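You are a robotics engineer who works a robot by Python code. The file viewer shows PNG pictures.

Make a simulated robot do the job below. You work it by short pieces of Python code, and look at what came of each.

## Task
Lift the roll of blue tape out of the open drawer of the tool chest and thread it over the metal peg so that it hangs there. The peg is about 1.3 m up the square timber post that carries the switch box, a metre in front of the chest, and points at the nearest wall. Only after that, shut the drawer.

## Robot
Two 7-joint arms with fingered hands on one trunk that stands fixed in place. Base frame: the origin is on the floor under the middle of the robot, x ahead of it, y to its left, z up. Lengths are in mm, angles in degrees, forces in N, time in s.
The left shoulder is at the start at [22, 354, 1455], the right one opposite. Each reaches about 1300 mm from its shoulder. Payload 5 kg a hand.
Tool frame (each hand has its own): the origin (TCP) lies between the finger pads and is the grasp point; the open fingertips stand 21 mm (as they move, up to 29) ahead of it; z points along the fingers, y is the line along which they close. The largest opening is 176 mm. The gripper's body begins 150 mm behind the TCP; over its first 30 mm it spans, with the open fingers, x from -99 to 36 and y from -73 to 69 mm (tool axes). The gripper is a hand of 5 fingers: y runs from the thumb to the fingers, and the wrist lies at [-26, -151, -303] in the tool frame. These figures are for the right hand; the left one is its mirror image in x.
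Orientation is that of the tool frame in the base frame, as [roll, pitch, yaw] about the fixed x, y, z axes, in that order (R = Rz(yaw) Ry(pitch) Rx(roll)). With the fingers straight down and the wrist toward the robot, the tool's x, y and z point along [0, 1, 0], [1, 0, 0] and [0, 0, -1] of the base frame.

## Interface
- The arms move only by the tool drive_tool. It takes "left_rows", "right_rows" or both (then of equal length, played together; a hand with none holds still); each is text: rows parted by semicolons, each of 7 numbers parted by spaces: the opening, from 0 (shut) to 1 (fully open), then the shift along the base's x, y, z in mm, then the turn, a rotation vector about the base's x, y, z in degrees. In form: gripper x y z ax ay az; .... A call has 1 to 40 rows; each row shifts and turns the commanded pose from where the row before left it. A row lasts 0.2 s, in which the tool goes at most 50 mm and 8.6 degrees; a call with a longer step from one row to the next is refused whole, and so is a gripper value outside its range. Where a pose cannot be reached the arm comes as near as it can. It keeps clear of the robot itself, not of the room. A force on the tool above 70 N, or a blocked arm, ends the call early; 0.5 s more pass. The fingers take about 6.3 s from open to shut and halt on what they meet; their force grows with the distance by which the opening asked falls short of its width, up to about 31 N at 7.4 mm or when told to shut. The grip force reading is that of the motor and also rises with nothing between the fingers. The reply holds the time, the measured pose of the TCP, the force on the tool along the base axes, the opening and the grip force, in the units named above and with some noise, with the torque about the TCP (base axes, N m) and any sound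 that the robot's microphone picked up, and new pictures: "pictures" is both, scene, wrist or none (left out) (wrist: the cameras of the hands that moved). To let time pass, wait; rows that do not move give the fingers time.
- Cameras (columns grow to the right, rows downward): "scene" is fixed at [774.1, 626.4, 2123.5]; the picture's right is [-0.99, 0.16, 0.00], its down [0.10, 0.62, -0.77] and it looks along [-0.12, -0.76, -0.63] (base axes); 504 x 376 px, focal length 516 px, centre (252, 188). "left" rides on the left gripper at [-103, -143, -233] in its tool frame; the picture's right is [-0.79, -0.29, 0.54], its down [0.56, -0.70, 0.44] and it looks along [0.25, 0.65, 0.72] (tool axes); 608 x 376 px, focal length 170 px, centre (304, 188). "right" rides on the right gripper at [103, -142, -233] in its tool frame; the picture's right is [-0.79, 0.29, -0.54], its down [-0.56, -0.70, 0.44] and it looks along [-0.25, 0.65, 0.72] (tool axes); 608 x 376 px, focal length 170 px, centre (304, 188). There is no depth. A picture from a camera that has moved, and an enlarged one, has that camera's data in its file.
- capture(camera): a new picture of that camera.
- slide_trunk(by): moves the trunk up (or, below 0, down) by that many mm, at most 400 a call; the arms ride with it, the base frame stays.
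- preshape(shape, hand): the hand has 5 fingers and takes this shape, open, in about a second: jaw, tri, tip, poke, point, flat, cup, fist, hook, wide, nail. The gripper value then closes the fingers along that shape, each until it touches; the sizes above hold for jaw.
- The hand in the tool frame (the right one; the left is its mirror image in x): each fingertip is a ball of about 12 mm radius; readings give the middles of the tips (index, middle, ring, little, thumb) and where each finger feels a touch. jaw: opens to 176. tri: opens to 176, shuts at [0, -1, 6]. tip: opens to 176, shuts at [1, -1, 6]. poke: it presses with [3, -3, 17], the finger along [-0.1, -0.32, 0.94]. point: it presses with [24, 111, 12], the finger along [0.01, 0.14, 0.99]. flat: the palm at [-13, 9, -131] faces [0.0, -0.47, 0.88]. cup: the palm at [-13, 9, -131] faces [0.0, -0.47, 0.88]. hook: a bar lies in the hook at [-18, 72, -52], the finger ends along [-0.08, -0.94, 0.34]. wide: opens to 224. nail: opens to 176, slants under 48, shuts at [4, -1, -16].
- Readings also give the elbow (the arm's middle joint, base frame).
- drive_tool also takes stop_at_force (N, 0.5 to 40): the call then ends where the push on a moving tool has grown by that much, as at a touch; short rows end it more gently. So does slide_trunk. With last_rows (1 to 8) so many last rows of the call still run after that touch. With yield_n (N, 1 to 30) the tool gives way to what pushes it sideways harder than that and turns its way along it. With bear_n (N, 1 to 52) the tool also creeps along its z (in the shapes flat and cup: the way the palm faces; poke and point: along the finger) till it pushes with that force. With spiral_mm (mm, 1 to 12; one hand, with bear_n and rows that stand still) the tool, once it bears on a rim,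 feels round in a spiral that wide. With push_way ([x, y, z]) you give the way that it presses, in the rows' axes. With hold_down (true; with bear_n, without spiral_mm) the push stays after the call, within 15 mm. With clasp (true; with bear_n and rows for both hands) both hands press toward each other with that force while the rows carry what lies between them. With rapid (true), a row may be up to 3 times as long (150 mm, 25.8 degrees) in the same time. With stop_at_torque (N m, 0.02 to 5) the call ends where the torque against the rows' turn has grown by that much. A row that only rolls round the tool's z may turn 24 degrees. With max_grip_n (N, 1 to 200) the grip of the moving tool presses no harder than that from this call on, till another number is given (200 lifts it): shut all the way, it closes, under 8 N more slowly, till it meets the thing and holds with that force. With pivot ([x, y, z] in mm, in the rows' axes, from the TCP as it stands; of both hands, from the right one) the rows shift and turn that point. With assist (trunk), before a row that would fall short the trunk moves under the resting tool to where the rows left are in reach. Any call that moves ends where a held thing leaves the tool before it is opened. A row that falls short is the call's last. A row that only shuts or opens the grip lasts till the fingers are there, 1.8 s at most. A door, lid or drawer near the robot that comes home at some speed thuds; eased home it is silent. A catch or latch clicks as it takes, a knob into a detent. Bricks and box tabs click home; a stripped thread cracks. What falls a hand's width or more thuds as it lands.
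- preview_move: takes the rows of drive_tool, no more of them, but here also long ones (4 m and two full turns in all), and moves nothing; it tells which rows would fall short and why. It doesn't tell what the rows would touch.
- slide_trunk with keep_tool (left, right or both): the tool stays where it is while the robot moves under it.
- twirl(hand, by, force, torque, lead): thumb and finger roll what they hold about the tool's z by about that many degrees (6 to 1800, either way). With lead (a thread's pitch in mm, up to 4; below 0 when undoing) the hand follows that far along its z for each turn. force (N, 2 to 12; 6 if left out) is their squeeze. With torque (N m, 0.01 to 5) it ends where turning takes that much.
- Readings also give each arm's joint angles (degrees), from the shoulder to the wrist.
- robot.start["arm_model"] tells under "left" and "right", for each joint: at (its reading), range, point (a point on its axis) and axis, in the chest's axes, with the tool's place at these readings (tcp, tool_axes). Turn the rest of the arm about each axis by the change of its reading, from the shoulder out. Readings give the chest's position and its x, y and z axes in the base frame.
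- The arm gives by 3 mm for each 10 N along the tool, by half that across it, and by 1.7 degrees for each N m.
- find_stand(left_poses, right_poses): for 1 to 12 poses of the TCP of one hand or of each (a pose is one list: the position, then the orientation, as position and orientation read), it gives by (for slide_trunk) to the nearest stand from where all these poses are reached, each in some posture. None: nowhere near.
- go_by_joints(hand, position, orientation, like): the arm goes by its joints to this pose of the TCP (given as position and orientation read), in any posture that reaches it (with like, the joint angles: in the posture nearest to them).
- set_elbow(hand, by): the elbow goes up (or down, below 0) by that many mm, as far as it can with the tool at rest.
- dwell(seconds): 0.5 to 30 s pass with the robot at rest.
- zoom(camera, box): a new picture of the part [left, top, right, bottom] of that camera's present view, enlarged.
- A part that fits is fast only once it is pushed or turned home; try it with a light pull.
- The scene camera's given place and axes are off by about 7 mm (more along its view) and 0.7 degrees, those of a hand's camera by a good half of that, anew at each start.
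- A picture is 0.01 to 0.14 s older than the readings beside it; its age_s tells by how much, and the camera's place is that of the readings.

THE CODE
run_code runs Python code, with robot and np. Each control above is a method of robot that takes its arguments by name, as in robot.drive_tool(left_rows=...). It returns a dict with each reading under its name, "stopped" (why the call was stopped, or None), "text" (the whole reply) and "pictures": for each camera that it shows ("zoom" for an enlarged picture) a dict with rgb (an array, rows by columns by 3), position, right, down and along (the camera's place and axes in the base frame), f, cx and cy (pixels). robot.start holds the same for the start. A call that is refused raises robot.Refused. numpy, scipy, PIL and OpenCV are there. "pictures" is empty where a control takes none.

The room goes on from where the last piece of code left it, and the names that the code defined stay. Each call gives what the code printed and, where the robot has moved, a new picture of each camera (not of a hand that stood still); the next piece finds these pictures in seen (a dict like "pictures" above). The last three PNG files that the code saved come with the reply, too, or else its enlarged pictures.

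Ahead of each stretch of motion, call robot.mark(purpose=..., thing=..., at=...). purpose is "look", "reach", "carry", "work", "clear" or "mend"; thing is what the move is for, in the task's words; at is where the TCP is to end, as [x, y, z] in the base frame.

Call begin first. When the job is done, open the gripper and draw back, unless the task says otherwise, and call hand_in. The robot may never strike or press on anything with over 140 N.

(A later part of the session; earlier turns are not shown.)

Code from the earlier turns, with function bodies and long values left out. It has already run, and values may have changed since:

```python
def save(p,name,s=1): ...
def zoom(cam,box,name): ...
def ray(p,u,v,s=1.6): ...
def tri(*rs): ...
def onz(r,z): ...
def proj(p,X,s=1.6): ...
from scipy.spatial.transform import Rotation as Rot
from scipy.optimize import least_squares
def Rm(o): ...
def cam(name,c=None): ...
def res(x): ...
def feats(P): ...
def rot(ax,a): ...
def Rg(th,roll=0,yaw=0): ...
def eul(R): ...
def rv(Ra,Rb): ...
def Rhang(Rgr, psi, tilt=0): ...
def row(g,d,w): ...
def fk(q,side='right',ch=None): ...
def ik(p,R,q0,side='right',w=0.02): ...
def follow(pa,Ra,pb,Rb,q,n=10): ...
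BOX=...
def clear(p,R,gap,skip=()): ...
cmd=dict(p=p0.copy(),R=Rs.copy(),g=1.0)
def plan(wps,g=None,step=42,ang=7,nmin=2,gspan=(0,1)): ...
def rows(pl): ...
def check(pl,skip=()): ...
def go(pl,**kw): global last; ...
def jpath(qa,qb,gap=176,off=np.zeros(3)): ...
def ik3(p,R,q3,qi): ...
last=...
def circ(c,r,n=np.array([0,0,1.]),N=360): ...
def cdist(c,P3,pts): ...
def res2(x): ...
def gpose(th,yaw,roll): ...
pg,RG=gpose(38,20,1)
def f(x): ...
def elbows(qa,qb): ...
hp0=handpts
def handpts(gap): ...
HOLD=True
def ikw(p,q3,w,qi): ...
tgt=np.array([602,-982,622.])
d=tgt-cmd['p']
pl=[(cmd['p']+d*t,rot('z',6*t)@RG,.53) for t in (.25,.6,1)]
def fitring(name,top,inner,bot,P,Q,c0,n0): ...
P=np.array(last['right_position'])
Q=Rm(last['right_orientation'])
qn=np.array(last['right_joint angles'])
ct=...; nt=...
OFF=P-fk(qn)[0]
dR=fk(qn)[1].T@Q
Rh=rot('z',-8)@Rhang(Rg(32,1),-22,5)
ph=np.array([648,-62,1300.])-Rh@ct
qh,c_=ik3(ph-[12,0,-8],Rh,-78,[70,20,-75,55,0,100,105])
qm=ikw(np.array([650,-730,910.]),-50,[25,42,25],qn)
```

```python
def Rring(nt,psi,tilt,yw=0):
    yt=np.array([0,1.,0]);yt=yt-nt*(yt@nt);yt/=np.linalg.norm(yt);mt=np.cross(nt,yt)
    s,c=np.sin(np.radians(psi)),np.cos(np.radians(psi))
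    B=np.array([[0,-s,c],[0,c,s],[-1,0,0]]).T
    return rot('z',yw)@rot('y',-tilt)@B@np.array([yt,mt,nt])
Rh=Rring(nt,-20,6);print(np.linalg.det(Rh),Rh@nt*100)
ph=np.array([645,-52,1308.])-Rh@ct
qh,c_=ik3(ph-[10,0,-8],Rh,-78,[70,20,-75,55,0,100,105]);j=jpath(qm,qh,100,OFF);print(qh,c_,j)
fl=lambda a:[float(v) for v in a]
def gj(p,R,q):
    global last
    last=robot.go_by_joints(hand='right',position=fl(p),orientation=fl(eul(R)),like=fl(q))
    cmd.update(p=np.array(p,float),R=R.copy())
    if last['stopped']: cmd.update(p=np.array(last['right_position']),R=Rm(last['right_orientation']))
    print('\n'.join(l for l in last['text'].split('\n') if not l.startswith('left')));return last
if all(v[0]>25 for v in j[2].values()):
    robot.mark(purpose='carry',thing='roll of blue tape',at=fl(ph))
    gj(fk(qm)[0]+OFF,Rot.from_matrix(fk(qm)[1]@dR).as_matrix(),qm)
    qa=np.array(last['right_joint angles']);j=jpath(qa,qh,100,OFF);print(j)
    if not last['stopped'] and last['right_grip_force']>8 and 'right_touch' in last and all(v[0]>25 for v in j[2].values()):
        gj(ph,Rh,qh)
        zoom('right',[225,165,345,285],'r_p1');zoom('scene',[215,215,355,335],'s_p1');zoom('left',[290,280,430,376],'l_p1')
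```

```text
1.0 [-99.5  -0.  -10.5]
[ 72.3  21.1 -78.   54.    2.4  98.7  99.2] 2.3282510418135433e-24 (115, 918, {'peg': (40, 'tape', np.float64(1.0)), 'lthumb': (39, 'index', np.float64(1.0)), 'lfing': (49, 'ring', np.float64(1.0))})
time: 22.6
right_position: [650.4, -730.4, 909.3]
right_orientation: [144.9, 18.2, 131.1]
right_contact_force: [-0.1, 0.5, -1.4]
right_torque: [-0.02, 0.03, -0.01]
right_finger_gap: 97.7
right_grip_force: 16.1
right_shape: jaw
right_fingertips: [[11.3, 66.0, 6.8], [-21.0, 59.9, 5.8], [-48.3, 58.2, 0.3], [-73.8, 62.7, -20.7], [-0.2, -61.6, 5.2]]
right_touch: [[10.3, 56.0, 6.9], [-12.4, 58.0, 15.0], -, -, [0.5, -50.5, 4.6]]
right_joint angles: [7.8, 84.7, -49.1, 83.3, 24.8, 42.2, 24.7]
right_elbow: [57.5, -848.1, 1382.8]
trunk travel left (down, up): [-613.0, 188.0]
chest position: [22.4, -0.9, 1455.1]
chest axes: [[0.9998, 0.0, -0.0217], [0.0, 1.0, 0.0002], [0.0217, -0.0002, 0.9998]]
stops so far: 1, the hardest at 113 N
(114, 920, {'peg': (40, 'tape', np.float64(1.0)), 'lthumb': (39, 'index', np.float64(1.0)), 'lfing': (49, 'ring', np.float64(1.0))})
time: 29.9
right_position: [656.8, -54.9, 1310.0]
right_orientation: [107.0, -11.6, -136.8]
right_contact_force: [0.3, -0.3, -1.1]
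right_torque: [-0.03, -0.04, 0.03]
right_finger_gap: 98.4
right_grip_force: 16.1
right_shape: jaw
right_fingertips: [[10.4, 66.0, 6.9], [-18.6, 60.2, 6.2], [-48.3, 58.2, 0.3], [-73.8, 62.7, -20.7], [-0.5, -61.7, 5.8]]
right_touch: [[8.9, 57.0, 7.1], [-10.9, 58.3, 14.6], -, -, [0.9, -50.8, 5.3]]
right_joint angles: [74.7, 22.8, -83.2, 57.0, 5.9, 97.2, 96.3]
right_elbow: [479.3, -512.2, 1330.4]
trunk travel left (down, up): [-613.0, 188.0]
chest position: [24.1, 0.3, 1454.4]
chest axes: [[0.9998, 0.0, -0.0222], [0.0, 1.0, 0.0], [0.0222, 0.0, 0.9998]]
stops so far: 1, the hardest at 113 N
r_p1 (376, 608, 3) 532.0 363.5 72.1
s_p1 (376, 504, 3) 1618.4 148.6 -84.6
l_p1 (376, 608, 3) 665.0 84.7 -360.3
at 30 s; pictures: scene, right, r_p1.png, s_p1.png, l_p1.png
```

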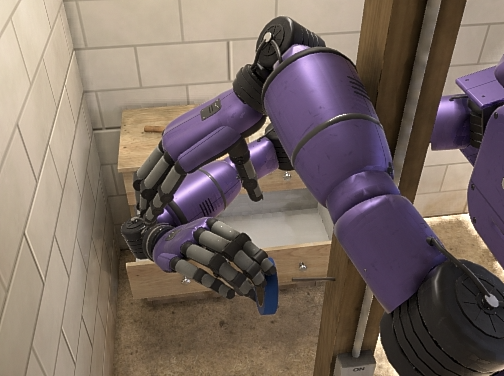

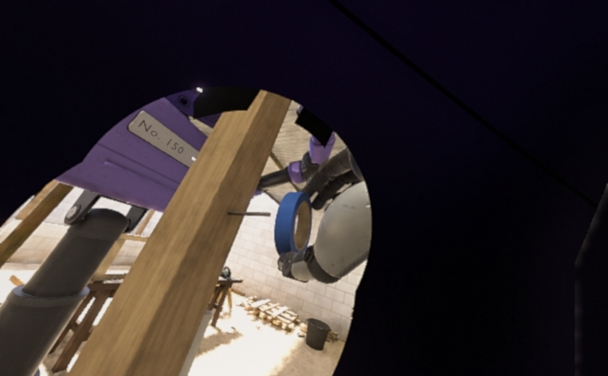

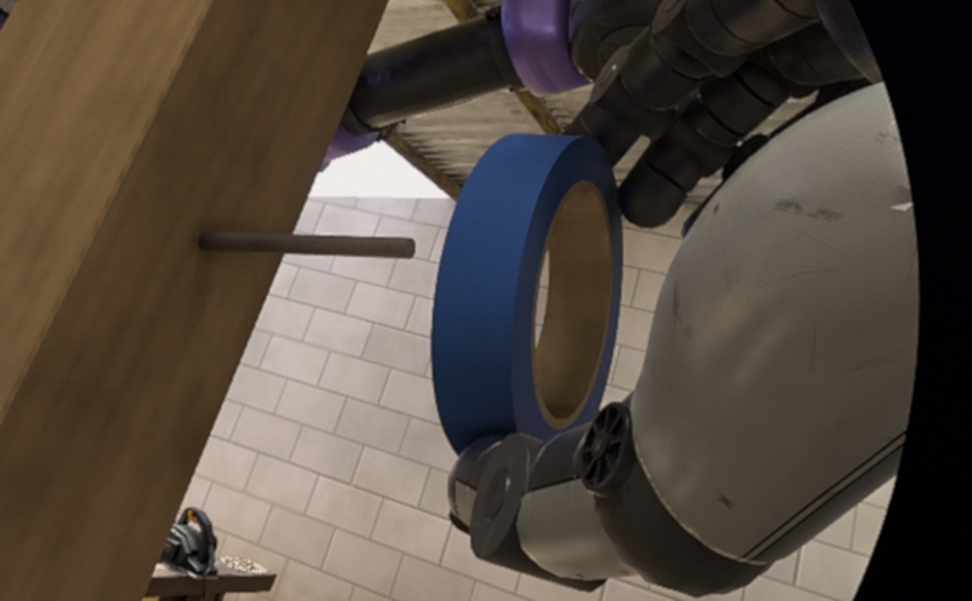

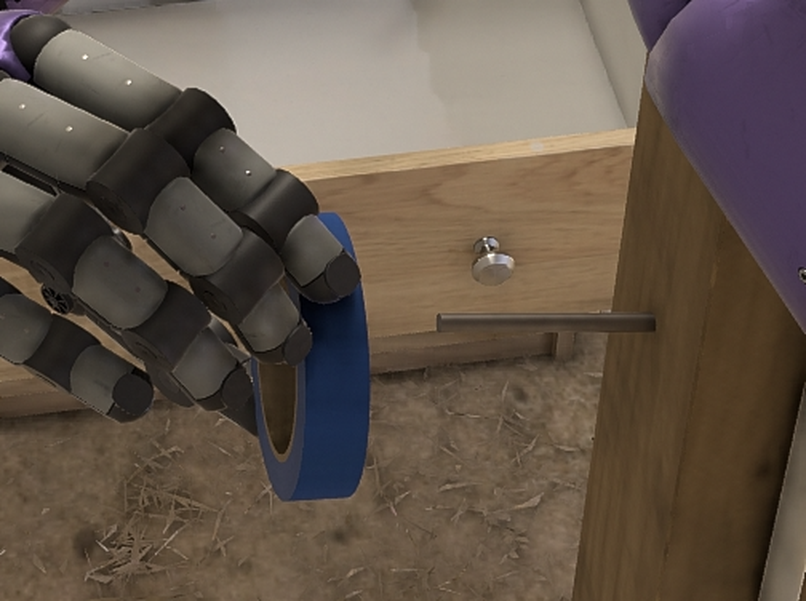

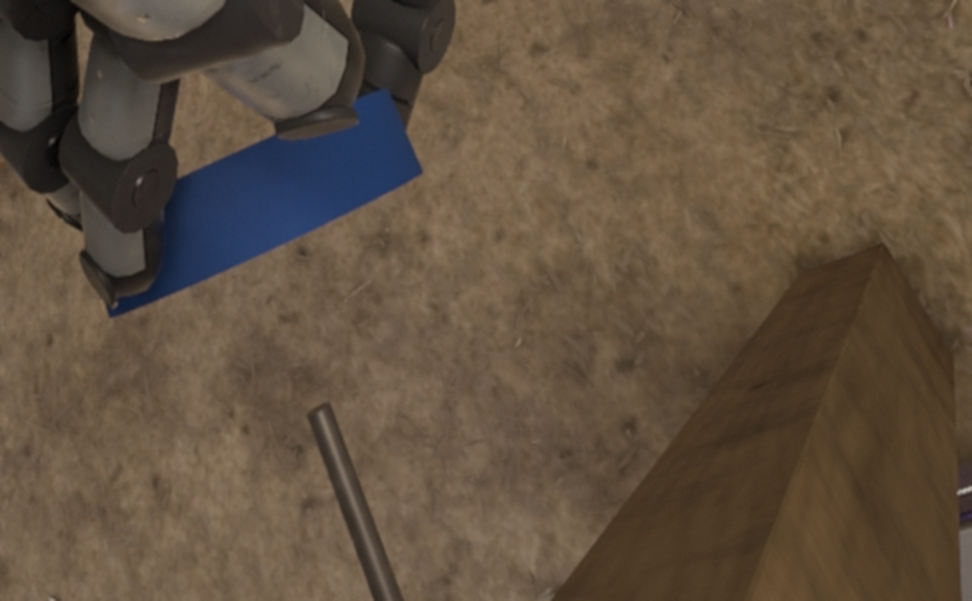

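```python
P=np.array(last['right_position']);Q=Rm(last['right_orientation']);qn=np.array(last['right_joint angles'])
tip,e=tri(ray(cam('r_p1'),413,248),ray(cam('s_p1'),439,323),ray(cam('l_p1'),318,409));print(tip,e)
base,e=tri(ray(cam('r_p1'),203,240),ray(cam('s_p1'),654,322));print(base,e)
ct,nt=fitring('r_p1',[(580,136),(623,255),(511,340),(604,390)],[(585,187),(610,270),(535,340),(559,420)],[(431,335),(518,134),(447,435),(457,205)],P,Q,ct,nt)
print(ct,nt*100,P+Q@ct,Q@nt*100)
cc=P+Q@ct;n=Q@nt
for nm in('s_p1','l_p1'):
    U=proj(cam(nm),np.r_[circ(cc+12*n,55.8,n),circ(cc-12*n,55.8,n)]);print(U.min(0),U.max(0))
print(P-fk(qn)[0],[P+Q@t for t in last['right_fingertips']])
```

```text
[ 589.5  -47.4 1316.1] [1.6, 0.7, 1.5]
[ 498.2  -50.2 1299.1] [0.8, 0.8]
[ 0.1 -0.2  0.1  1.1 -2.7 -0.6 -0.3 -1.4 -1.   1.8  1.1  0.6]
[ 5.2  0.9 12.9] [69.  -4.2 72.3] [ 644.1  -49.6 1308.2] [-99.4  -0.2 -10.7]
[248.4 207.5] [366.5 494.1]
[104.8  83.7] [441.1 311.3]
[ 18.5  -0.9 -10.3] [array([ 640.6,  -34.6, 1371.9]), array([ 662.1,  -17.6, 1360.9]), array([ 687.6,   -2.2, 1354.7]), array([ 720.2,    2.6, 1359.8]), array([ 656.8,  -72. , 1250.4])]
at 30 s; pictures: none, as the robot has not moved
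```

```python
Rf=rot('y',-4)@cmd['R'];Ri=rot('y',-2)@cmd['R']
e=cmd['p']+cmd['R']@ct-cc;print(e)
pl=[(np.array(c_)-R@ct,R,.53) for c_,R in (([620,-48.5,1306],rot('y',-1)@cmd['R']),([590,-48,1301],Ri),([560,-48,1293],rot('y',-3)@cmd['R']),([532,-48,1283],Rf))]
check(pl,skip=('peg',))
robot.mark(purpose='carry',thing='roll of blue tape onto the metal peg',at=fl(np.array([532,-48,1273])-Rf@ct))
def short(r): print('\n'.join(l for l in r['text'].split('\n') if not l.startswith('left')))
def go(pl,**kw):
    global last
    last=robot.drive_tool(right_rows=rows(pl),**kw)
    if last['stopped']: cmd.update(p=np.array(last['right_position']),R=Rm(last['right_orientation']),g=pl[-1][2])
    else: cmd.update(p=pl[-1][0],R=pl[-1][1],g=pl[-1][2])
    short(last);print('cmd',cmd['p'],eul(cmd['R']));return last
go(pl,stop_at_force=6)
zoom('right',[225,165,345,285],'r_p2');zoom('scene',[250,230,370,335],'s_p2')
```

```text
[ 0.6  0.1 -0.5]
4 {'lthumb': (38, 'index'), 'lfing': (58, 'ring'), 'post': (11, 'tape')} every row is in reach
time: 35.1
right_position: [541.9, -53.1, 1284.8]
right_orientation: [109.5, -8.5, -137.0]
right_contact_force: [0.4, 0.3, -0.7]
right_torque: [-0.02, 0.01, 0.02]
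right_finger_gap: 98.1
right_grip_force: 16.2
right_shape: jaw
right_fingertips: [[10.4, 66.0, 6.9], [-18.6, 60.2, 6.2], [-48.3, 58.2, 0.3], [-73.8, 62.7, -20.7], [0.2, -62.4, 4.8]]
right_touch: [[8.8, 56.1, 7.2], [-11.5, 57.1, 14.2], -, -, [0.0, -51.5, 5.2]]
right_joint angles: [71.3, 33.7, -83.8, 81.5, 2.5, 84.9, 89.6]
right_elbow: [433.5, -600.2, 1318.8]
right joints allow a turn about the tool's z of: [110.0, -40.0]
trunk travel left (down, up): [-613.0, 188.0]
chest position: [23.2, 0.4, 1455.4]
chest axes: [[0.9998, 0.0, -0.0221], [0.0, 1.0, 0.0001], [0.0221, -0.0001, 0.9998]]
stops so far: 1, the hardest at 113 N
cmd [ 544.6  -53.2 1285.7] [ 109.7   -8.6 -137.1]
r_p2 (376, 608, 3) 532.0 363.5 72.1
s_p2 (376, 504, 3) 1849.7 44.3 -150.4
at 35 s; pictures: scene, right, r_p2.png, s_p2.png
```

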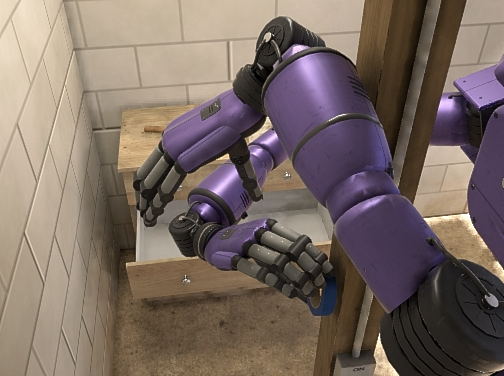

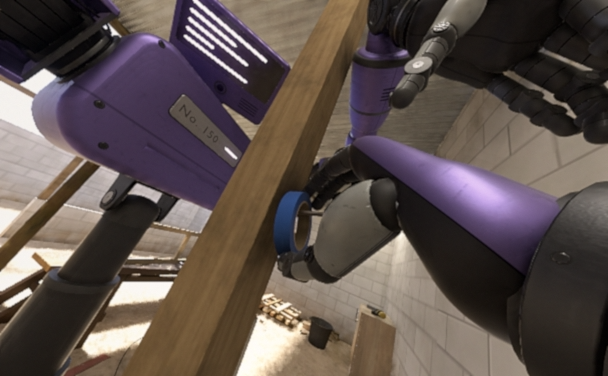

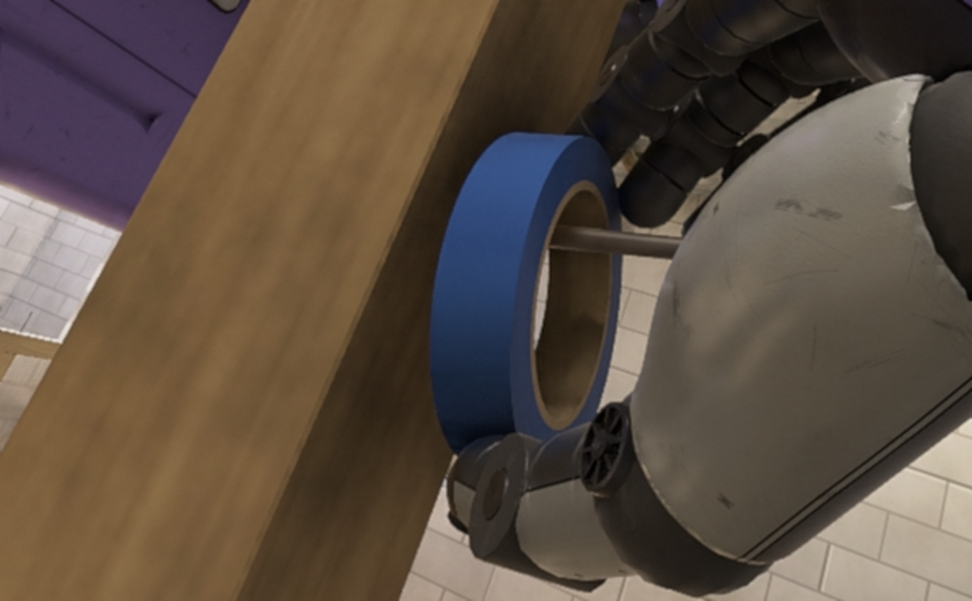

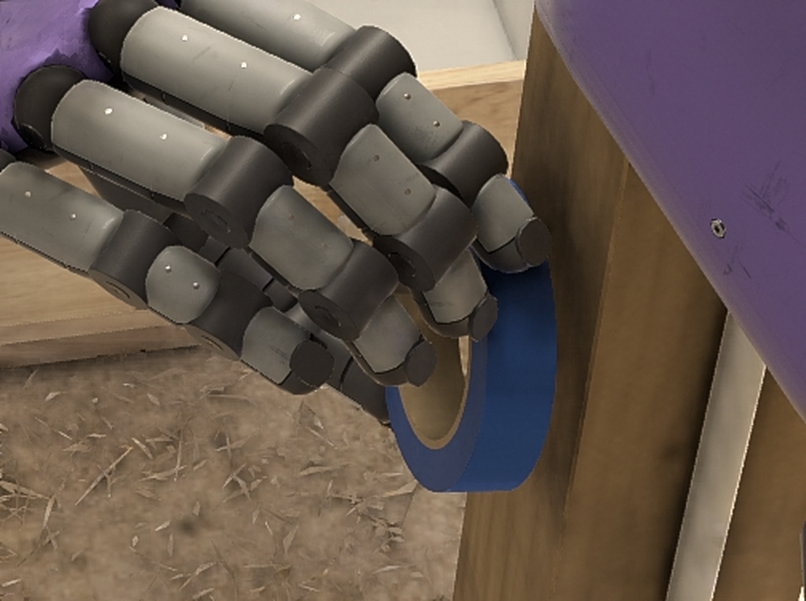

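```python
pl=[(cmd['p']+np.array([0,0,-z]),cmd['R'],.53) for z in (3,5.5,7,8,9,10,11,12,13)]
go(pl,stop_at_force=2)
zoom('right',[225,165,345,285],'r_p3')
```

```text
time: 37.2
right_position: [544.7, -54.3, 1271.8]
right_orientation: [109.5, -8.5, -137.0]
right_contact_force: [0.0, 0.1, -1.1]
right_torque: [-0.03, -0.05, -0.01]
right_finger_gap: 97.9
right_grip_force: 15.4
right_shape: jaw
right_fingertips: [[10.2, 66.1, 7.4], [-18.6, 60.2, 6.2], [-48.3, 58.2, 0.3], [-73.8, 62.7, -20.7], [1.3, -63.4, 6.0]]
right_touch: [[9.6, 55.8, 7.0], [-10.8, 57.0, 14.1], -, -, [1.9, -50.7, 5.0]]
right_joint angles: [70.5, 33.1, -83.9, 80.2, 2.0, 85.8, 89.0]
right_elbow: [434.0, -595.4, 1311.5]
right joints allow a turn about the tool's z of: [110.0, -40.0]
trunk travel left (down, up): [-613.0, 188.0]
chest position: [23.0, 0.5, 1455.4]
chest axes: [[0.9998, 0.0, -0.022], [0.0, 1.0, 0.0001], [0.022, -0.0001, 0.9998]]
stops so far: 1, the hardest at 113 N
cmd [ 544.6  -53.2 1272.7] [ 109.7   -8.6 -137.1]
r_p3 (376, 608, 3) 532.0 363.5 72.1
at 37 s; pictures: scene, right, r_p3.png
```

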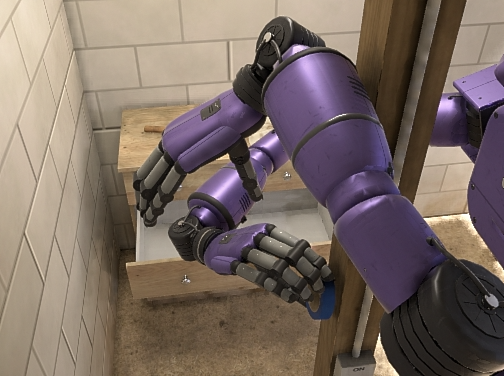

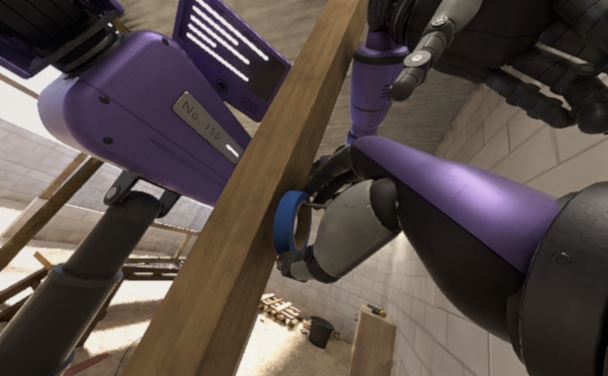

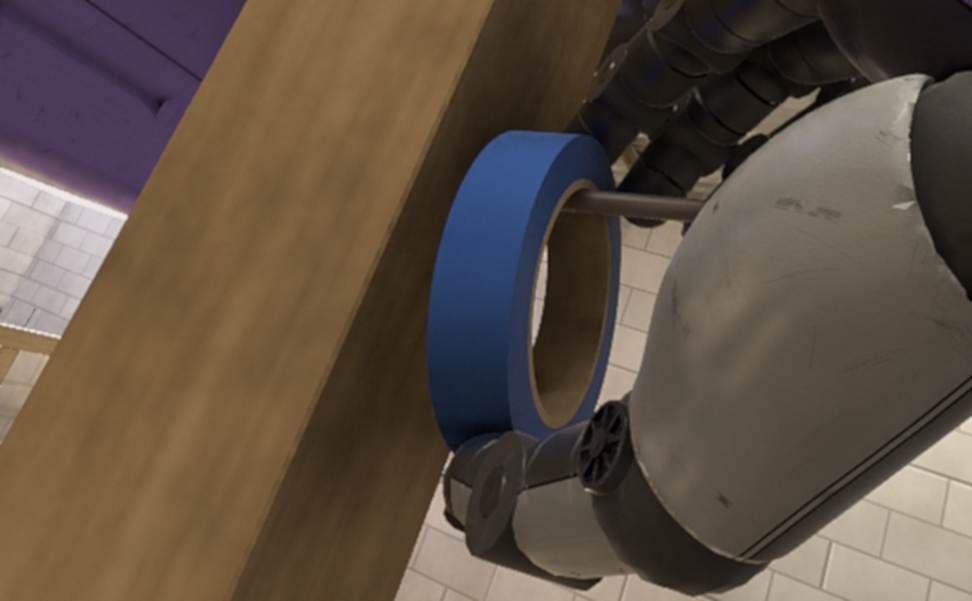

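```python
HOLD=False
BOX['tape']=([515,-105,1213],[552,7,1327])
Rb=cmd['R'].copy();pb=cmd['p'].copy()
back=[(pb+np.array([32,-12,1]),rot('z',-4)@Rb,.86),(pb+np.array([60,-40,0]),rot('z',-8)@Rb,.86),(pb+np.array([80,-78,-5]),rot('z',-11)@Rb,.86)]
for p,R,g in back: print(clear(p,R,g*176))
robot.mark(purpose='clear',thing='roll of blue tape',at=fl(back[-1][0]))
go([(pb,Rb,.86)]*2)
zoom('right',[225,165,345,285],'r_p4')
```

```text
{'post': (44, 'indextip'), 'peg': (21, 'indextip'), 'lthumb': (65, 'index'), 'tape': (17, 'indextip')}
{'peg': (20, 'middletip'), 'lthumb': (54, 'index'), 'tape': (31, 'indextip')}
{'peg': (44, 'middletip'), 'lthumb': (53, 'index'), 'tape': (47, 'indextip')}
time: 38.8
right_position: [544.7, -54.4, 1271.9]
right_orientation: [109.5, -8.5, -137.0]
right_contact_force: [-0.4, 1.1, -0.2]
right_mean force: [-0.06, -0.16, 0.07]
right_torque: [0.04, -0.01, 0.0]
right_finger_gap: 153.0
right_grip_force: 0.0
right_shape: jaw
right_fingertips: [[11.9, 88.5, 7.6], [-19.6, 87.9, 6.7], [-47.8, 88.9, 1.7], [-74.2, 89.3, -28.9], [-0.1, -88.7, 5.3]]
right_joint angles: [70.6, 33.1, -83.9, 80.3, 2.0, 85.8, 89.0]
right_elbow: [434.0, -595.4, 1311.5]
right joints allow a turn about the tool's z of: [110.0, -40.0]
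trunk travel left (down, up): [-613.0, 188.0]
chest position: [23.0, 0.4, 1455.4]
chest axes: [[0.9998, 0.0, -0.022], [0.0, 1.0, 0.0001], [0.022, -0.0001, 0.9998]]
stops so far: 1, the hardest at 113 N
cmd [ 544.6  -53.2 1272.7] [ 109.7   -8.6 -137.1]
r_p4 (376, 608, 3) 532.0 363.5 72.1
at 39 s; pictures: scene, right, r_p4.png
```

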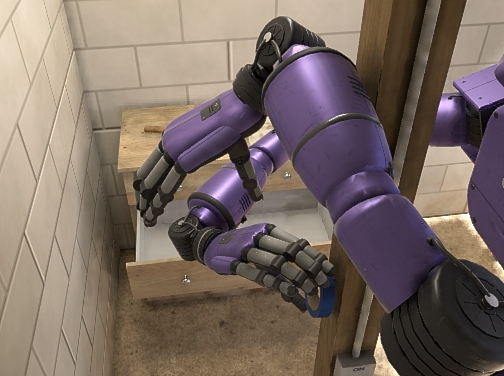

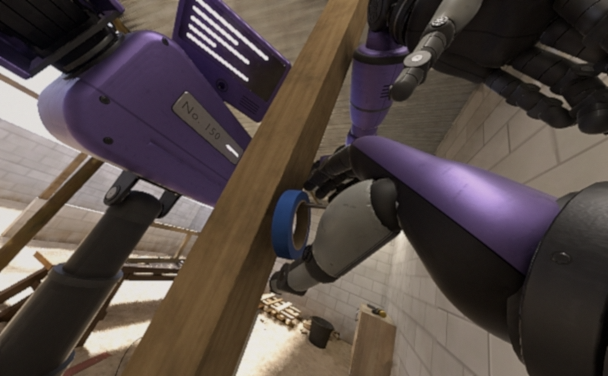

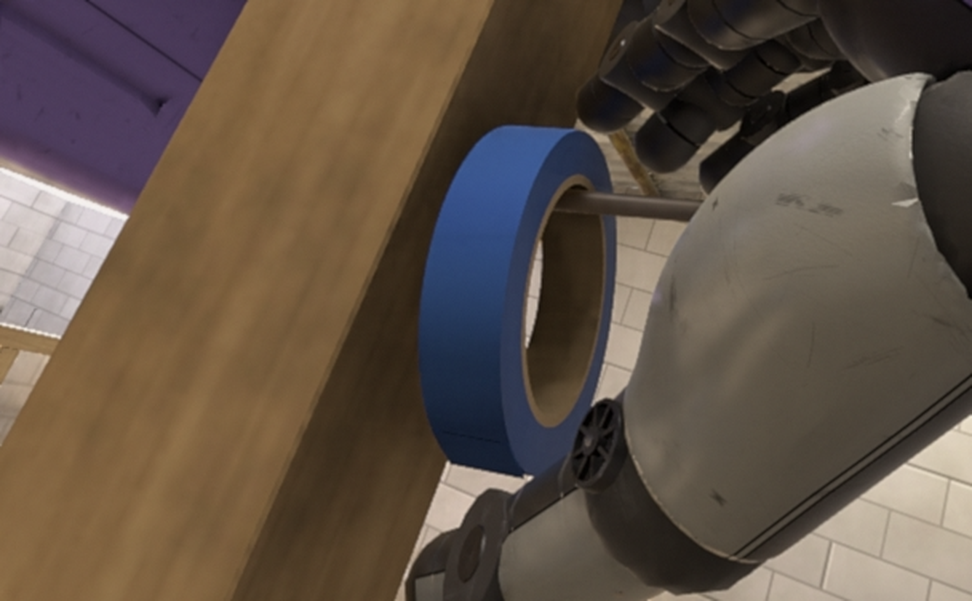

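```python
qn=np.array(last['right_joint angles']);OFFh=np.array(last['right_position'])-fk(qn)[0];print(OFFh)
BOX['dknob1']=([352,-717,577],[388,-690,613]);BOX['dknob2']=([808,-717,577],[844,-690,613]);BOX['base']=([-500,-420,0],[420,420,380])
qk,c_=ik3(back[-1][0]-OFFh,back[-1][1],-84,qn);print(qk)
for th in (65,75):
  RP=Rg(th,0,-2)
  pp=np.array([525,-650,600.]);pe=np.array([525,-1035,600.])
  print(th,[RP@t for t in last['right_fingertips']])
  for q3 in (-80,-55,-30,0):
    for w in ([0,50,60],[60,50,0]):
        qp,c_=ik3(pp-OFF,RP,q3,np.r_[20,20,q3,65,w]);qe,c2=ik3(pe-OFF,RP,q3,qp)
        print('  ',qp,round(c_),fk(qp)[2][3],qe,round(c2),'\n       ',jpath(qk,qp,151,(OFF+OFFh)/2));break
```

```text
[18.1 -1.4 -9.2]
[ 71.   38.9 -84.   74.1   5.2  87.   87.4]
65 [array([ 88.4,  -4.9, -14. ]), array([ 87.3, -17.4,  14.9]), array([ 88.1, -24.8,  42.6]), array([89.1, -8.3, 79.5]), array([-88.8,  -1.7,  -2.1])]
   [ 21.1  40.  -80.   80.7 -27.  -90.9  59. ] 0 [ 172.2 -647.  1077.9] [ 22.2  54.6 -80.   56.4 -29.2 -55.8  75.9] 0 
        (379, 574, {'peg': (38, 'indextip', np.float64(0.05)), 'lthumb': (52, 'index', np.float64(0.0)), 'tape': (43, 'indextip', np.float64(0.0)), 'front': (32, 'ringtip', np.float64(1.0)), 'dknob1': (54, 'thumbtip', np.float64(1.0))})
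   [  6.4  35.1 -55.   80.7 -41.6 -83.2  47.7] 0 [  88.  -616.6 1034.2] [ 10.2  51.6 -55.   56.4 -39.1 -51.   67.2] 0 
        (390, 588, {'peg': (34, 'indextip', np.float64(0.05)), 'lthumb': (52, 'index', np.float64(0.0)), 'tape': (43, 'indextip', np.float64(0.0)), 'front': (32, 'ringtip', np.float64(1.0)), 'dknob1': (54, 'thumbtip', np.float64(1.0))})
   [ -5.4  24.  -30.   80.7 -57.3 -70.8  36.9] 0 [   8.  -539.9  990.8] [  0.9  44.8 -30.   56.4 -50.3 -44.1  57.7] 0 
        (409, 602, {'peg': (28, 'indextip', np.float64(0.05)), 'lthumb': (52, 'index', np.float64(0.0)), 'tape': (43, 'indextip', np.float64(0.0)), 'front': (32, 'ringtip', np.float64(1.0)), 'dknob1': (54, 'thumbtip', np.float64(1.0))})
   [-11.3   2.5  -0.   80.7 -79.2 -48.4  26.7] 0 [ -42.  -375.3  959.3] [ -3.6  31.6  -0.   56.4 -67.  -31.4  45.1] 0 
        (426, 608, {'peg': (17, 'indextip', np.float64(0.05)), 'lthumb': (52, 'index', np.float64(0.0)), 'tape': (43, 'indextip', np.float64(0.0)), 'front': (32, 'ringtip', np.float64(1.0)), 'dknob1': (54, 'thumbtip', np.float64(1.0))})
75 [array([ 88.3,  -7.3, -13.5]), array([ 87.4, -14.6,  17.2]), array([ 88.4, -17.1,  45.7]), array([89.5,  5.6, 79.2]), array([-88.8,  -2. ,  -1.3])]
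   [ 20.2  34.  -80.   71.4 -32.8 -95.1  55.3] 0 [ 176.3 -602.9 1049. ] [ 21.6  47.6 -80.   47.  -34.1 -62.   74. ] 0 
        (403, 560, {'peg': (40, 'indextip', np.float64(0.05)), 'lthumb': (52, 'index', np.float64(0.0)), 'tape': (43, 'indextip', np.float64(0.0)), 'front': (40, 'ringtip', np.float64(1.0)), 'dknob1': (54, 'thumbtip', np.float64(1.0))})
   [  7.1  29.3 -55.   71.4 -50.3 -86.4  45.5] 0 [  95.9 -572.1 1010.7] [ 11.8  44.7 -55.   47.  -48.2 -56.7  67. ] 0 
        (415, 578, {'peg': (37, 'indextip', np.float64(0.05)), 'lthumb': (52, 'index', np.float64(0.0)), 'tape': (43, 'indextip', np.float64(0.0)), 'front': (40, 'ringtip', np.float64(1.0)), 'dknob1': (54, 'thumbtip', np.float64(1.0))})
   [ -3.3  19.  -30.   71.4 -68.9 -73.4  37.7] 0 [  24.1 -499.3  976.2] [  4.3  38.6 -30.   47.  -64.2 -49.3  60.8] 0 
        (434, 596, {'peg': (31, 'indextip', np.float64(0.05)), 'lthumb': (52, 'index', np.float64(0.0)), 'tape': (43, 'indextip', np.float64(0.0)), 'front': (40, 'ringtip', np.float64(1.0)), 'dknob1': (54, 'thumbtip', np.float64(1.0))})
   [ -8.3   0.3   0.   71.4 -95.5 -52.7  34.6] 0 [ -16.6 -356.7  956.2] [  0.7  27.6  -0.   47.  -88.8 -37.3  56.6] 0 
        (454, 608, {'peg': (21, 'indextip', np.float64(0.05)), 'lthumb': (52, 'index', np.float64(0.0)), 'tape': (43, 'indextip', np.float64(0.0)), 'front': (40, 'ringtip', np.float64(1.0)), 'dknob1': (54, 'thumbtip', np.float64(1.0))})
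at 39 s; pictures: none, as the robot has not moved
```

```python
out=[]
for rollp in (30,60,90,120,150,180):
  for yw in (0,15):
    RP=rot('z',yw)@rot('x',12)@rot('y',rollp)@Rg(90,0,0)
    pp=np.array([590,-640,605.])
    for q3 in (-75,-45):
        seenq=[]
        for w in ([-60,-50,100],[-60,-50,-30],[120,50,-60],[120,50,120]):
            qp,c_=ik3(pp-OFF,RP,q3,np.r_[20,20,q3,65,w])
            if c_>1 or any(np.abs(qp-s).max()<3 for s in seenq): continue
            seenq.append(qp)
            A=fk(qk)[0];B=fk(qp)[0];u=(B-A)/np.linalg.norm(B-A)
            dev=max(np.linalg.norm(np.cross(x-A,u)) for x in elbows(qk,qp))
            out.append((dev,rollp,yw,qp))
for o_ in sorted(out,key=lambda a:a[0])[:14]: print(o_)
```

```text
(np.float64(179.48239961159138), 120, 15, array([  35. ,   25.6,  -75. ,   55.6, -159.6,   91.7,  103.1]))
(np.float64(205.83366239810334), 150, 15, array([  38.6,    7.4,  -75. ,   19.5, -162. ,   92.9,   73.6]))
(np.float64(320.4886529998699), 30, 15, array([  19.8,   41.1,  -75. ,   80.6,  150.2,   73.6, -162.1]))
(np.float64(344.42830915556635), 60, 15, array([  8.5,  33.1, -45. ,  81.5, 160.5,  70.3, 146.1]))
(np.float64(349.82921305976123), 30, 15, array([ 19.8,  41.1, -75. ,  80.6, -29.8, -73.6,  17.9]))
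(np.float64(356.4934246215718), 30, 0, array([  24.7,   34.9,  -75. ,   73.6,  160.3,   82.9, -160. ]))
(np.float64(357.86213594273715), 60, 15, array([ 25.6,  41. , -75. ,  81.5,  -6.2, -74. , -16.6]))
(np.float64(365.7925705727349), 30, 15, array([  3. ,  33.3, -45. ,  80.6, -43.2, -63.6,   3.5]))
(np.float64(373.2348814250986), 60, 0, array([ 14.8,  27.6, -44.9,  73.2, 164. ,  79.2, 152.4]))
(np.float64(376.2055454179978), 60, 15, array([  8.5,  33.1, -45. ,  81.5, -19.4, -70.3, -33.9]))
(np.float64(380.81530934518975), 30, 0, array([ 24.7,  34.9, -75. ,  73.6, -19.7, -82.9,  20. ]))
(np.float64(388.07878813163575), 60, 0, array([ 30.3,  35.4, -75. ,  73.2,   2.4, -81.2, -11.1]))
(np.float64(393.26811929802824), 90, 15, array([ 31.1,  35.6, -75. ,  73.1,  12.2, -81.9, -48.2]))
(np.float64(399.1463788786524), 30, 0, array([  9.3,  27.2, -45. ,  73.6, -37.9, -74.9,   5.3]))
at 39 s; pictures: none, as the robot has not moved
```

```python
RP=Rg(77,0,-1)
pp=np.array([520,-668,598.])
qp,c_=ik3(pp-OFF,RP,-45,[5,25,-45,70,-55,-80,45]);print(qp,c_,[RP@t for t in last['right_fingertips']])
for pm in ([640,-390,920],[700,-380,880],[740,-370,850]):
    a=(qk+qp)/2;qm=ikw(np.array(pm,float),a[2],a[4:],a)
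    print(qm,fk(qm)[2][3]);print('  ',jpath(qk,qm,151,OFFh));print('  ',jpath(qm,qp,151,OFF))
print(elbows(qk,qm),elbows(qm,qp))
```

```text
[  1.9  26.5 -45.   69.8 -59.3 -80.9  43.1] 3.6202529958697855e-25 [array([ 88.4,  -6.3, -13.3]), array([ 87.7, -12.5,  17.6]), array([ 88.7, -14. ,  46.2]), array([89.5,  9.9, 78.8]), array([-88.8,  -3.6,  -1.1])]
[ 29.7  76.7 -64.5 115.4 -27.1   3.1  65.2] [ 108.7 -832.1 1334.9]
   (92, 928, {'peg': (37, 'indextip', np.float64(0.05)), 'lthumb': (53, 'index', np.float64(0.0)), 'tape': (47, 'indextip', np.float64(0.0))})
   (191, 606, {'front': (24, 'middletip', np.float64(1.0)), 'floor': (66, 'indextip', np.float64(1.0)), 'dknob1': (35, 'thumbtip', np.float64(1.0))})
[ 30.9  68.6 -64.5 106.6 -27.1   3.1  65.2] [ 144.7 -806.6 1279.7]
   (98, 888, {'peg': (36, 'indextip', np.float64(0.05)), 'lthumb': (53, 'index', np.float64(0.0)), 'tape': (47, 'indextip', np.float64(0.0))})
   (168, 606, {'front': (24, 'middletip', np.float64(1.0)), 'floor': (66, 'indextip', np.float64(1.0)), 'dknob1': (35, 'thumbtip', np.float64(1.0))})
[ 31.7  62.9 -64.5 100.1 -27.1   3.1  65.2] [ 170.2 -783.  1243.8]
   (102, 858, {'peg': (35, 'indextip', np.float64(0.05)), 'lthumb': (53, 'index', np.float64(0.0)), 'tape': (47, 'indextip', np.float64(0.0))})
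   (153, 606, {'front': (24, 'middletip', np.float64(1.0)), 'floor': (66, 'indextip', np.float64(1.0)), 'dknob1': (35, 'thumbtip', np.float64(1.0))})
[[ 606.5 -129.9 1276.9]
 [ 628.4 -118.8 1216.9]
 [ 651.2 -119.  1154.3]
 [ 673.4 -131.6 1091. ]
 [ 693.5 -156.9 1029.6]
 [ 710.3 -194.7  972.8]
 [ 722.7 -243.9  923.5]
 [ 729.9 -302.6  884.6]
 [ 731.6 -368.   858.2]] [[ 731.6 -368.   858.2]
 [ 767.8 -405.4  811.2]
 [ 787.6 -448.5  767.6]
 [ 789.  -494.8  727.4]
 [ 770.7 -541.5  691.1]
 [ 732.3 -585.4  659.5]
 [ 674.7 -622.9  633.9]
 [ 600.1 -650.7  615.6]
 [ 511.6 -666.   606.2]]
at 39 s; pictures: none, as the robot has not moved
```

```python
from scipy.optimize import minimize
pp=np.array([524,-662,598.])
qp,c_=ik3(pp-OFF,RP,-45,qp)
def plen(qm):
    X=np.r_[elbows(qk,qm),elbows(qm,qp)]
    return np.linalg.norm(np.diff(X,axis=0),axis=1).sum()+1.5*(np.linalg.norm(qm-qk)+np.linalg.norm(qp-qm))
a=(qk+qp)/2
bnd=[(5,60),(30,72),(-80,-50),(70,108),(-50,0),(-40,30),(45,85)]
qm=minimize(plen,np.array([30,65,-64,105,-27,-10,65.]),bounds=bnd).x
print(qm,plen(qm),fk(qm)[0],fk(qm)[2][3]);j1=jpath(qk,qm,151,OFFh);j2=jpath(qm,qp,151,OFF);print(j1,j2,np.r_[elbows(qk,qm),elbows(qm,qp)])
print(check(back))
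```

```text
[ 12.1  71.9 -50.  107.5  -2.4   9.1  67.5] 1401.1177967594044 [ 604.9 -389.8  869.1] [  83.  -819.6 1282. ]
(78, 869, {'peg': (41, 'indextip', np.float64(0.05)), 'lthumb': (53, 'index', np.float64(0.0)), 'tape': (47, 'indextip', np.float64(0.0))}) (138, 592, {'front': (23, 'thumbtip', np.float64(0.85)), 'floor': (55, 'thumbtip', np.float64(0.8)), 'dknob1': (41, 'thumbtip', np.float64(1.0))}) [[ 606.5 -129.9 1276.9]
 [ 622.1 -130.6 1228.9]
 [ 637.1 -141.1 1177.7]
 [ 649.  -161.8 1123.4]
 [ 655.6 -192.3 1067.2]
 [ 655.  -231.9 1010.9]
 [ 646.2 -279.3  957.3]
 [ 629.2 -332.7  909.2]
 [ 604.9 -389.8  869.1]
 [ 604.9 -389.8  869.1]
 [ 641.8 -437.2  790.2]
 [ 666.  -489.   723.2]
 [ 675.4 -541.1  669.5]
 [ 669.3 -588.8  629.9]
 [ 648.4 -628.   604.4]
 [ 614.1 -654.8  592.8]
 [ 569.  -666.1  593.9]
 [ 515.6 -660.   606.2]]
3 {'post': (44, 'indextip'), 'peg': (20, 'middletip'), 'lthumb': (53, 'index'), 'tape': (17, 'indextip')} every row is in reach
{'post': (44, 'indextip'), 'peg': (20, 'middletip'), 'lthumb': (53, 'index'), 'tape': (17, 'indextip')}
at 39 s; pictures: scene
```

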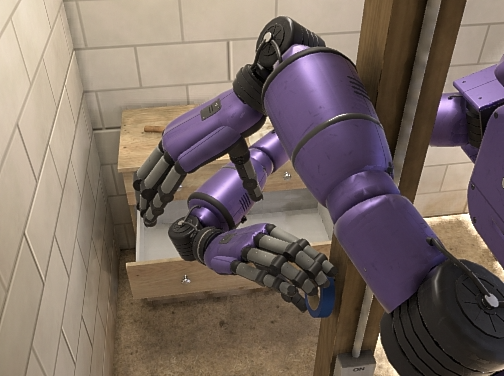

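```python
robot.mark(purpose='clear',thing='roll of blue tape',at=fl(back[-1][0]))
go(back,stop_at_force=6)
pp=np.array([524,-654,598.]);qp,c_=ik3(pp-OFF,RP,-45,qp)
qa=np.array(last['right_joint angles']);j1=jpath(qa,qm,151,OFFh);print(j1)
if not last['stopped'] and all(v[0]>25 for v in j1[2].values()):
    robot.mark(purpose='reach',thing='open drawer of the tool chest',at=fl(pp))
    gj(fk(qm)[0]+OFF,Rot.from_matrix(fk(qm)[1]@dR).as_matrix(),qm)
    qa=np.array(last['right_joint angles']);j2=jpath(qa,qp,151,OFF);print(j2)
    if not last['stopped'] and all(v[0]>20 for v in j2[2].values()):
        gj(pp,RP,qp)
zoom('scene',[250,230,370,335],'s_p5')
```

```text
time: 44.0
right_position: [624.3, -127.9, 1268.4]
right_orientation: [109.7, -8.4, -148.0]
right_contact_force: [0.8, -0.6, -0.1]
right_torque: [0.0, -0.01, -0.01]
right_finger_gap: 153.0
right_grip_force: 0.0
right_shape: jaw
right_fingertips: [[11.9, 88.5, 7.6], [-19.6, 87.9, 6.7], [-47.8, 88.9, 1.7], [-74.2, 89.3, -28.9], [-0.1, -88.7, 5.3]]
right_joint angles: [69.7, 38.5, -81.2, 73.9, 3.0, 87.2, 88.2]
right_elbow: [409.3, -635.0, 1312.3]
right joints allow a turn about the tool's z of: [100.0, -40.0]
trunk travel left (down, up): [-613.0, 188.0]
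chest position: [23.1, 0.4, 1455.4]
chest axes: [[0.9998, 0.0, -0.0221], [0.0, 1.0, 0.0001], [0.0221, -0.0001, 0.9998]]
stops so far: 1, the hardest at 113 N
cmd [ 624.6 -131.2 1267.7] [ 109.7   -8.6 -148.1]
(78, 869, {'peg': (41, 'indextip', np.float64(0.05)), 'lthumb': (52, 'index', np.float64(0.0)), 'tape': (46, 'indextip', np.float64(0.0))})
time: 48.6
right_position: [612.6, -393.0, 861.1]
right_orientation: [150.8, -9.9, 130.7]
right_contact_force: [-0.1, -0.2, -0.8]
right_torque: [0.07, -0.02, -0.05]
right_finger_gap: 153.0
right_grip_force: 0.1
right_shape: jaw
right_fingertips: [[11.9, 88.5, 7.6], [-19.6, 87.9, 6.7], [-47.8, 88.9, 1.7], [-74.2, 89.3, -28.9], [-0.1, -88.7, 5.3]]
right_joint angles: [13.9, 72.7, -52.3, 107.2, 1.3, 10.3, 63.7]
right_elbow: [84.9, -822.9, 1288.0]
trunk travel left (down, up): [-613.0, 188.0]
chest position: [21.9, -0.5, 1454.7]
chest axes: [[0.9998, 0.0, -0.0217], [0.0, 1.0, 0.0002], [0.0217, -0.0002, 0.9998]]
stops so far: 1, the hardest at 113 N
(139, 590, {'front': (30, 'thumbtip', np.float64(0.8)), 'floor': (60, 'thumbtip', np.float64(0.8)), 'dknob1': (46, 'thumbtip', np.float64(1.0))})
time: 53.3
right_position: [522.8, -653.1, 598.3]
right_orientation: [-179.6, 76.8, 89.3]
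right_contact_force: [-0.2, -0.3, 0.3]
right_torque: [0.03, 0.05, -0.01]
right_finger_gap: 153.0
right_grip_force: 0.2
right_shape: jaw
right_fingertips: [[11.9, 88.5, 7.6], [-19.6, 87.9, 6.7], [-47.8, 88.9, 1.7], [-74.2, 89.3, -28.9], [-0.1, -88.7, 5.3]]
right_joint angles: [1.9, 25.0, -44.0, 69.1, -61.0, -80.7, 43.2]
right_elbow: [60.0, -540.5, 993.8]
trunk travel left (down, up): [-613.0, 188.0]
chest position: [22.0, -0.4, 1454.7]
chest axes: [[0.9998, 0.0, -0.0218], [0.0, 1.0, 0.0001], [0.0218, -0.0001, 0.9998]]
stops so far: 1, the hardest at 113 N
s_p5 (376, 504, 3) 1849.7 44.3 -150.4
at 53 s; pictures: scene, right, s_p5.png
```

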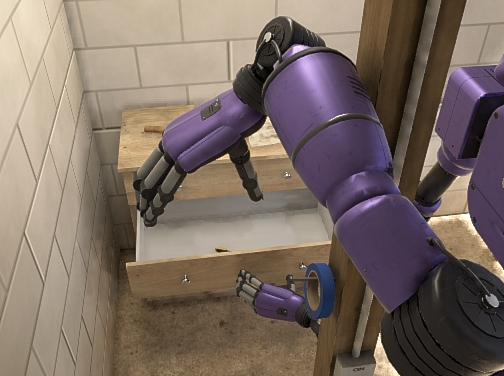

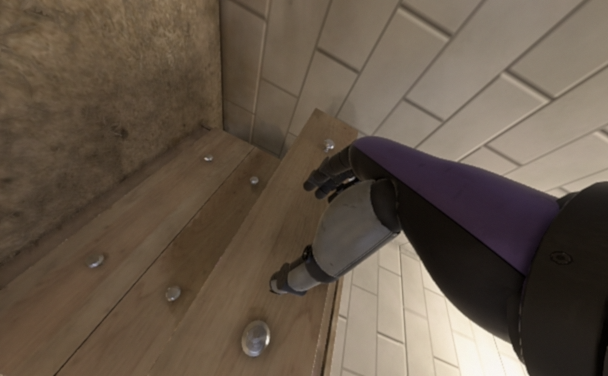

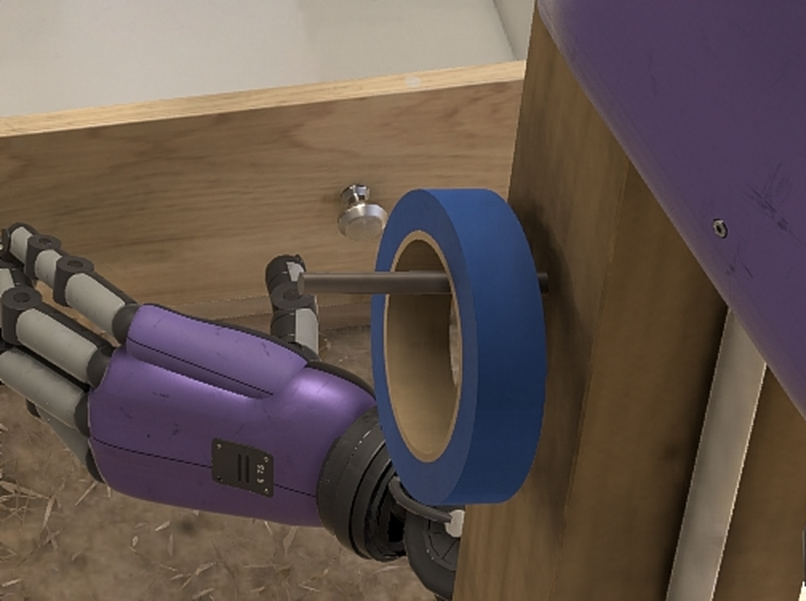

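```python
pl=[(np.array([524,y,598.]),RP,.86) for y in np.linspace(-654,-1014,10)[1:]]
print(robot.preview_move(right_rows=rows(pl+[(np.array([524,-1045,598.]),RP,.86)]))['text'])
robot.mark(purpose='work',thing='open drawer of the tool chest',at=[524,-1031,598])
go(pl,stop_at_force=35)
zoom('scene',[110,150,230,260],'s_d1');zoom('left',[510,70,608,170],'l_d1')
```

```text
every row is in reach
right fingertips at the last pose, as now bent (base frame): [[612.0, -1051.0, 586.0], [612.0, -1058.0, 615.0], [613.0, -1058.0, 645.0], [613.0, -1036.0, 677.0], [435.0, -1048.0, 597.0]]
time: 68.2
right_position: [528.3, -1006.9, 594.0]
right_orientation: [177.9, 77.3, 89.5]
right_contact_force: [-0.3, 11.6, 3.3]
right_torque: [-0.35, -0.26, 1.13]
right_finger_gap: 152.5
right_grip_force: 0.0
right_shape: jaw
right_fingertips: [[11.9, 88.5, 7.6], [-19.6, 87.9, 6.7], [-47.8, 88.9, 1.7], [-74.2, 89.3, -28.9], [-0.1, -88.7, 5.3]]
right_touch: [-, [-26.5, 89.5, 20.9], -, -, -]
right_joint angles: [6.3, 39.6, -41.3, 45.7, -63.9, -54.8, 67.1]
right_elbow: [89.6, -653.4, 1061.6]
right joints allow a turn about the tool's z of: [20.0, -100.0]
trunk travel left (down, up): [-613.0, 188.0]
chest position: [22.1, 0.8, 1455.2]
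chest axes: [[0.9998, 0.0, -0.0217], [0.0, 1.0, -0.0003], [0.0217, 0.0003, 0.9998]]
stops so far: 1, the hardest at 113 N
cmd [  524. -1014.   598.] [-180.   77.   89.]
s_d1 (376, 504, 3) 1765.6 532.3 129.9
l_d1 (376, 608, 3) 638.4 -535.0 443.7
at 68 s; pictures: scene, right, s_d1.png, l_d1.png
```

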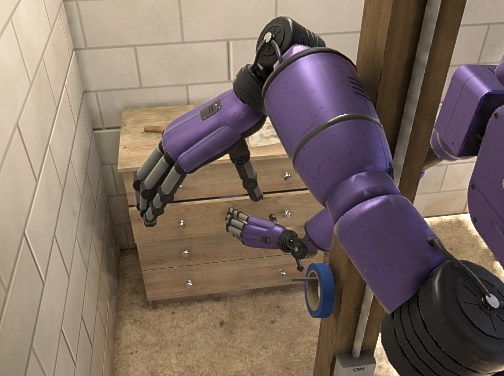

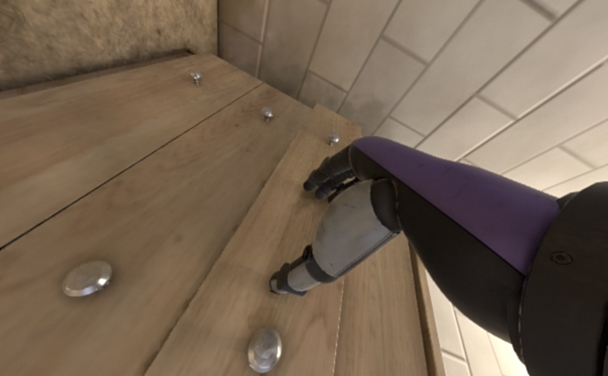

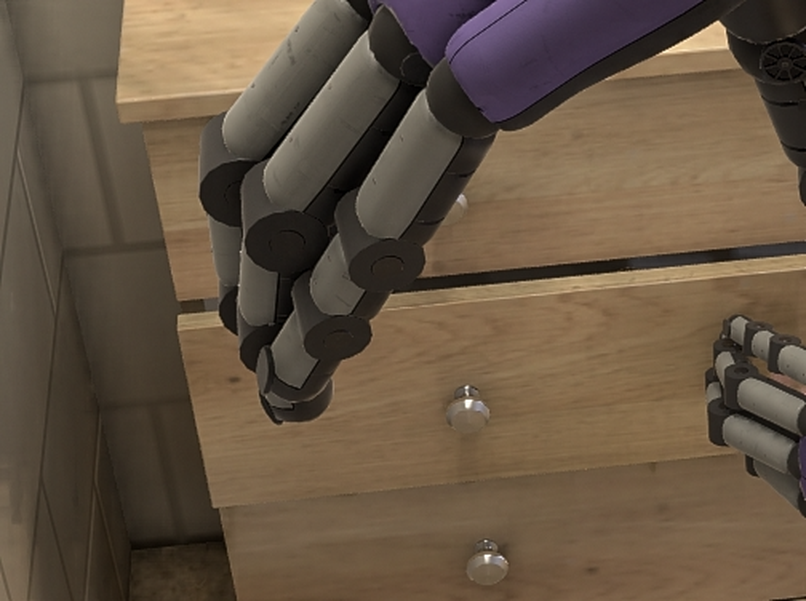

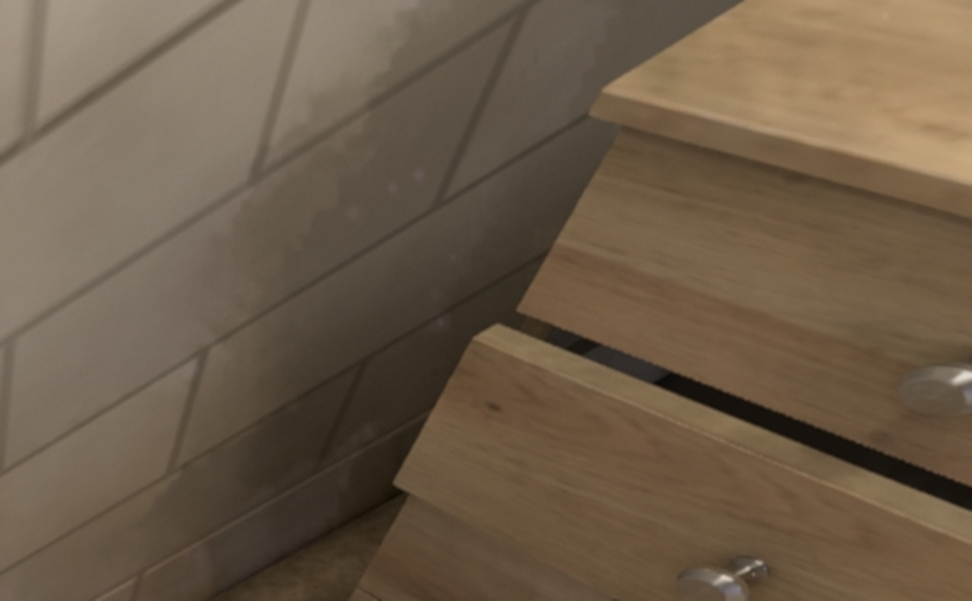

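```python
print(onz(ray(cam('s_d1'),177,331),695.5),onz(ray(cam('s_d1'),177,302),698.8))
pl=[(np.array([524,y,598.]),RP,.86) for y in [-1022,-1030,-1034,-1037]+list(np.arange(-1039,-1056,-2.))]
go(pl,stop_at_force=10)
zoom('scene',[110,150,230,260],'s_d2');zoom('left',[510,70,608,170],'l_d2')
```

```text
[ 1034.1 -1029.3   695.5] [ 1034.4 -1059.1   698.8]
time: 71.3
right_position: [527.6, -1036.4, 596.9]
right_orientation: [-178.2, 77.0, 93.9]
right_contact_force: [-0.5, 0.9, 0.5]
right_torque: [-0.01, -0.04, 0.0]
right_finger_gap: 152.5
right_grip_force: 0.0
right_shape: jaw
right_fingertips: [[11.9, 88.5, 7.6], [-20.6, 87.4, 7.7], [-47.8, 88.9, 1.7], [-74.2, 89.3, -28.9], [-0.6, -90.3, 4.7]]
right_touch: [-, [-28.0, 89.3, 22.1], -, -, -]
right_joint angles: [7.4, 40.6, -41.8, 42.7, -65.1, -51.5, 69.4]
right_elbow: [98.2, -658.9, 1068.4]
right joints allow a turn about the tool's z of: [10.0, -100.0]
trunk travel left (down, up): [-613.0, 188.0]
chest position: [22.6, 0.7, 1455.2]
chest axes: [[0.9998, 0.0, -0.022], [0.0, 1.0, -0.0003], [0.022, 0.0003, 0.9998]]
heard: click
stops so far: 1, the hardest at 113 N
stopped in row 12 (right hand): the force on the tool changed by as much as was asked; the commanded pose now lies on the row's line, as far along as the tool got
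cmd [  527.6 -1036.4   596.9] [-178.2   77.    93.9]
s_d2 (376, 504, 3) 1765.6 532.3 129.9
l_d2 (376, 608, 3) 638.4 -535.0 443.7
at 71 s; pictures: scene, right, s_d2.png, l_d2.png
```

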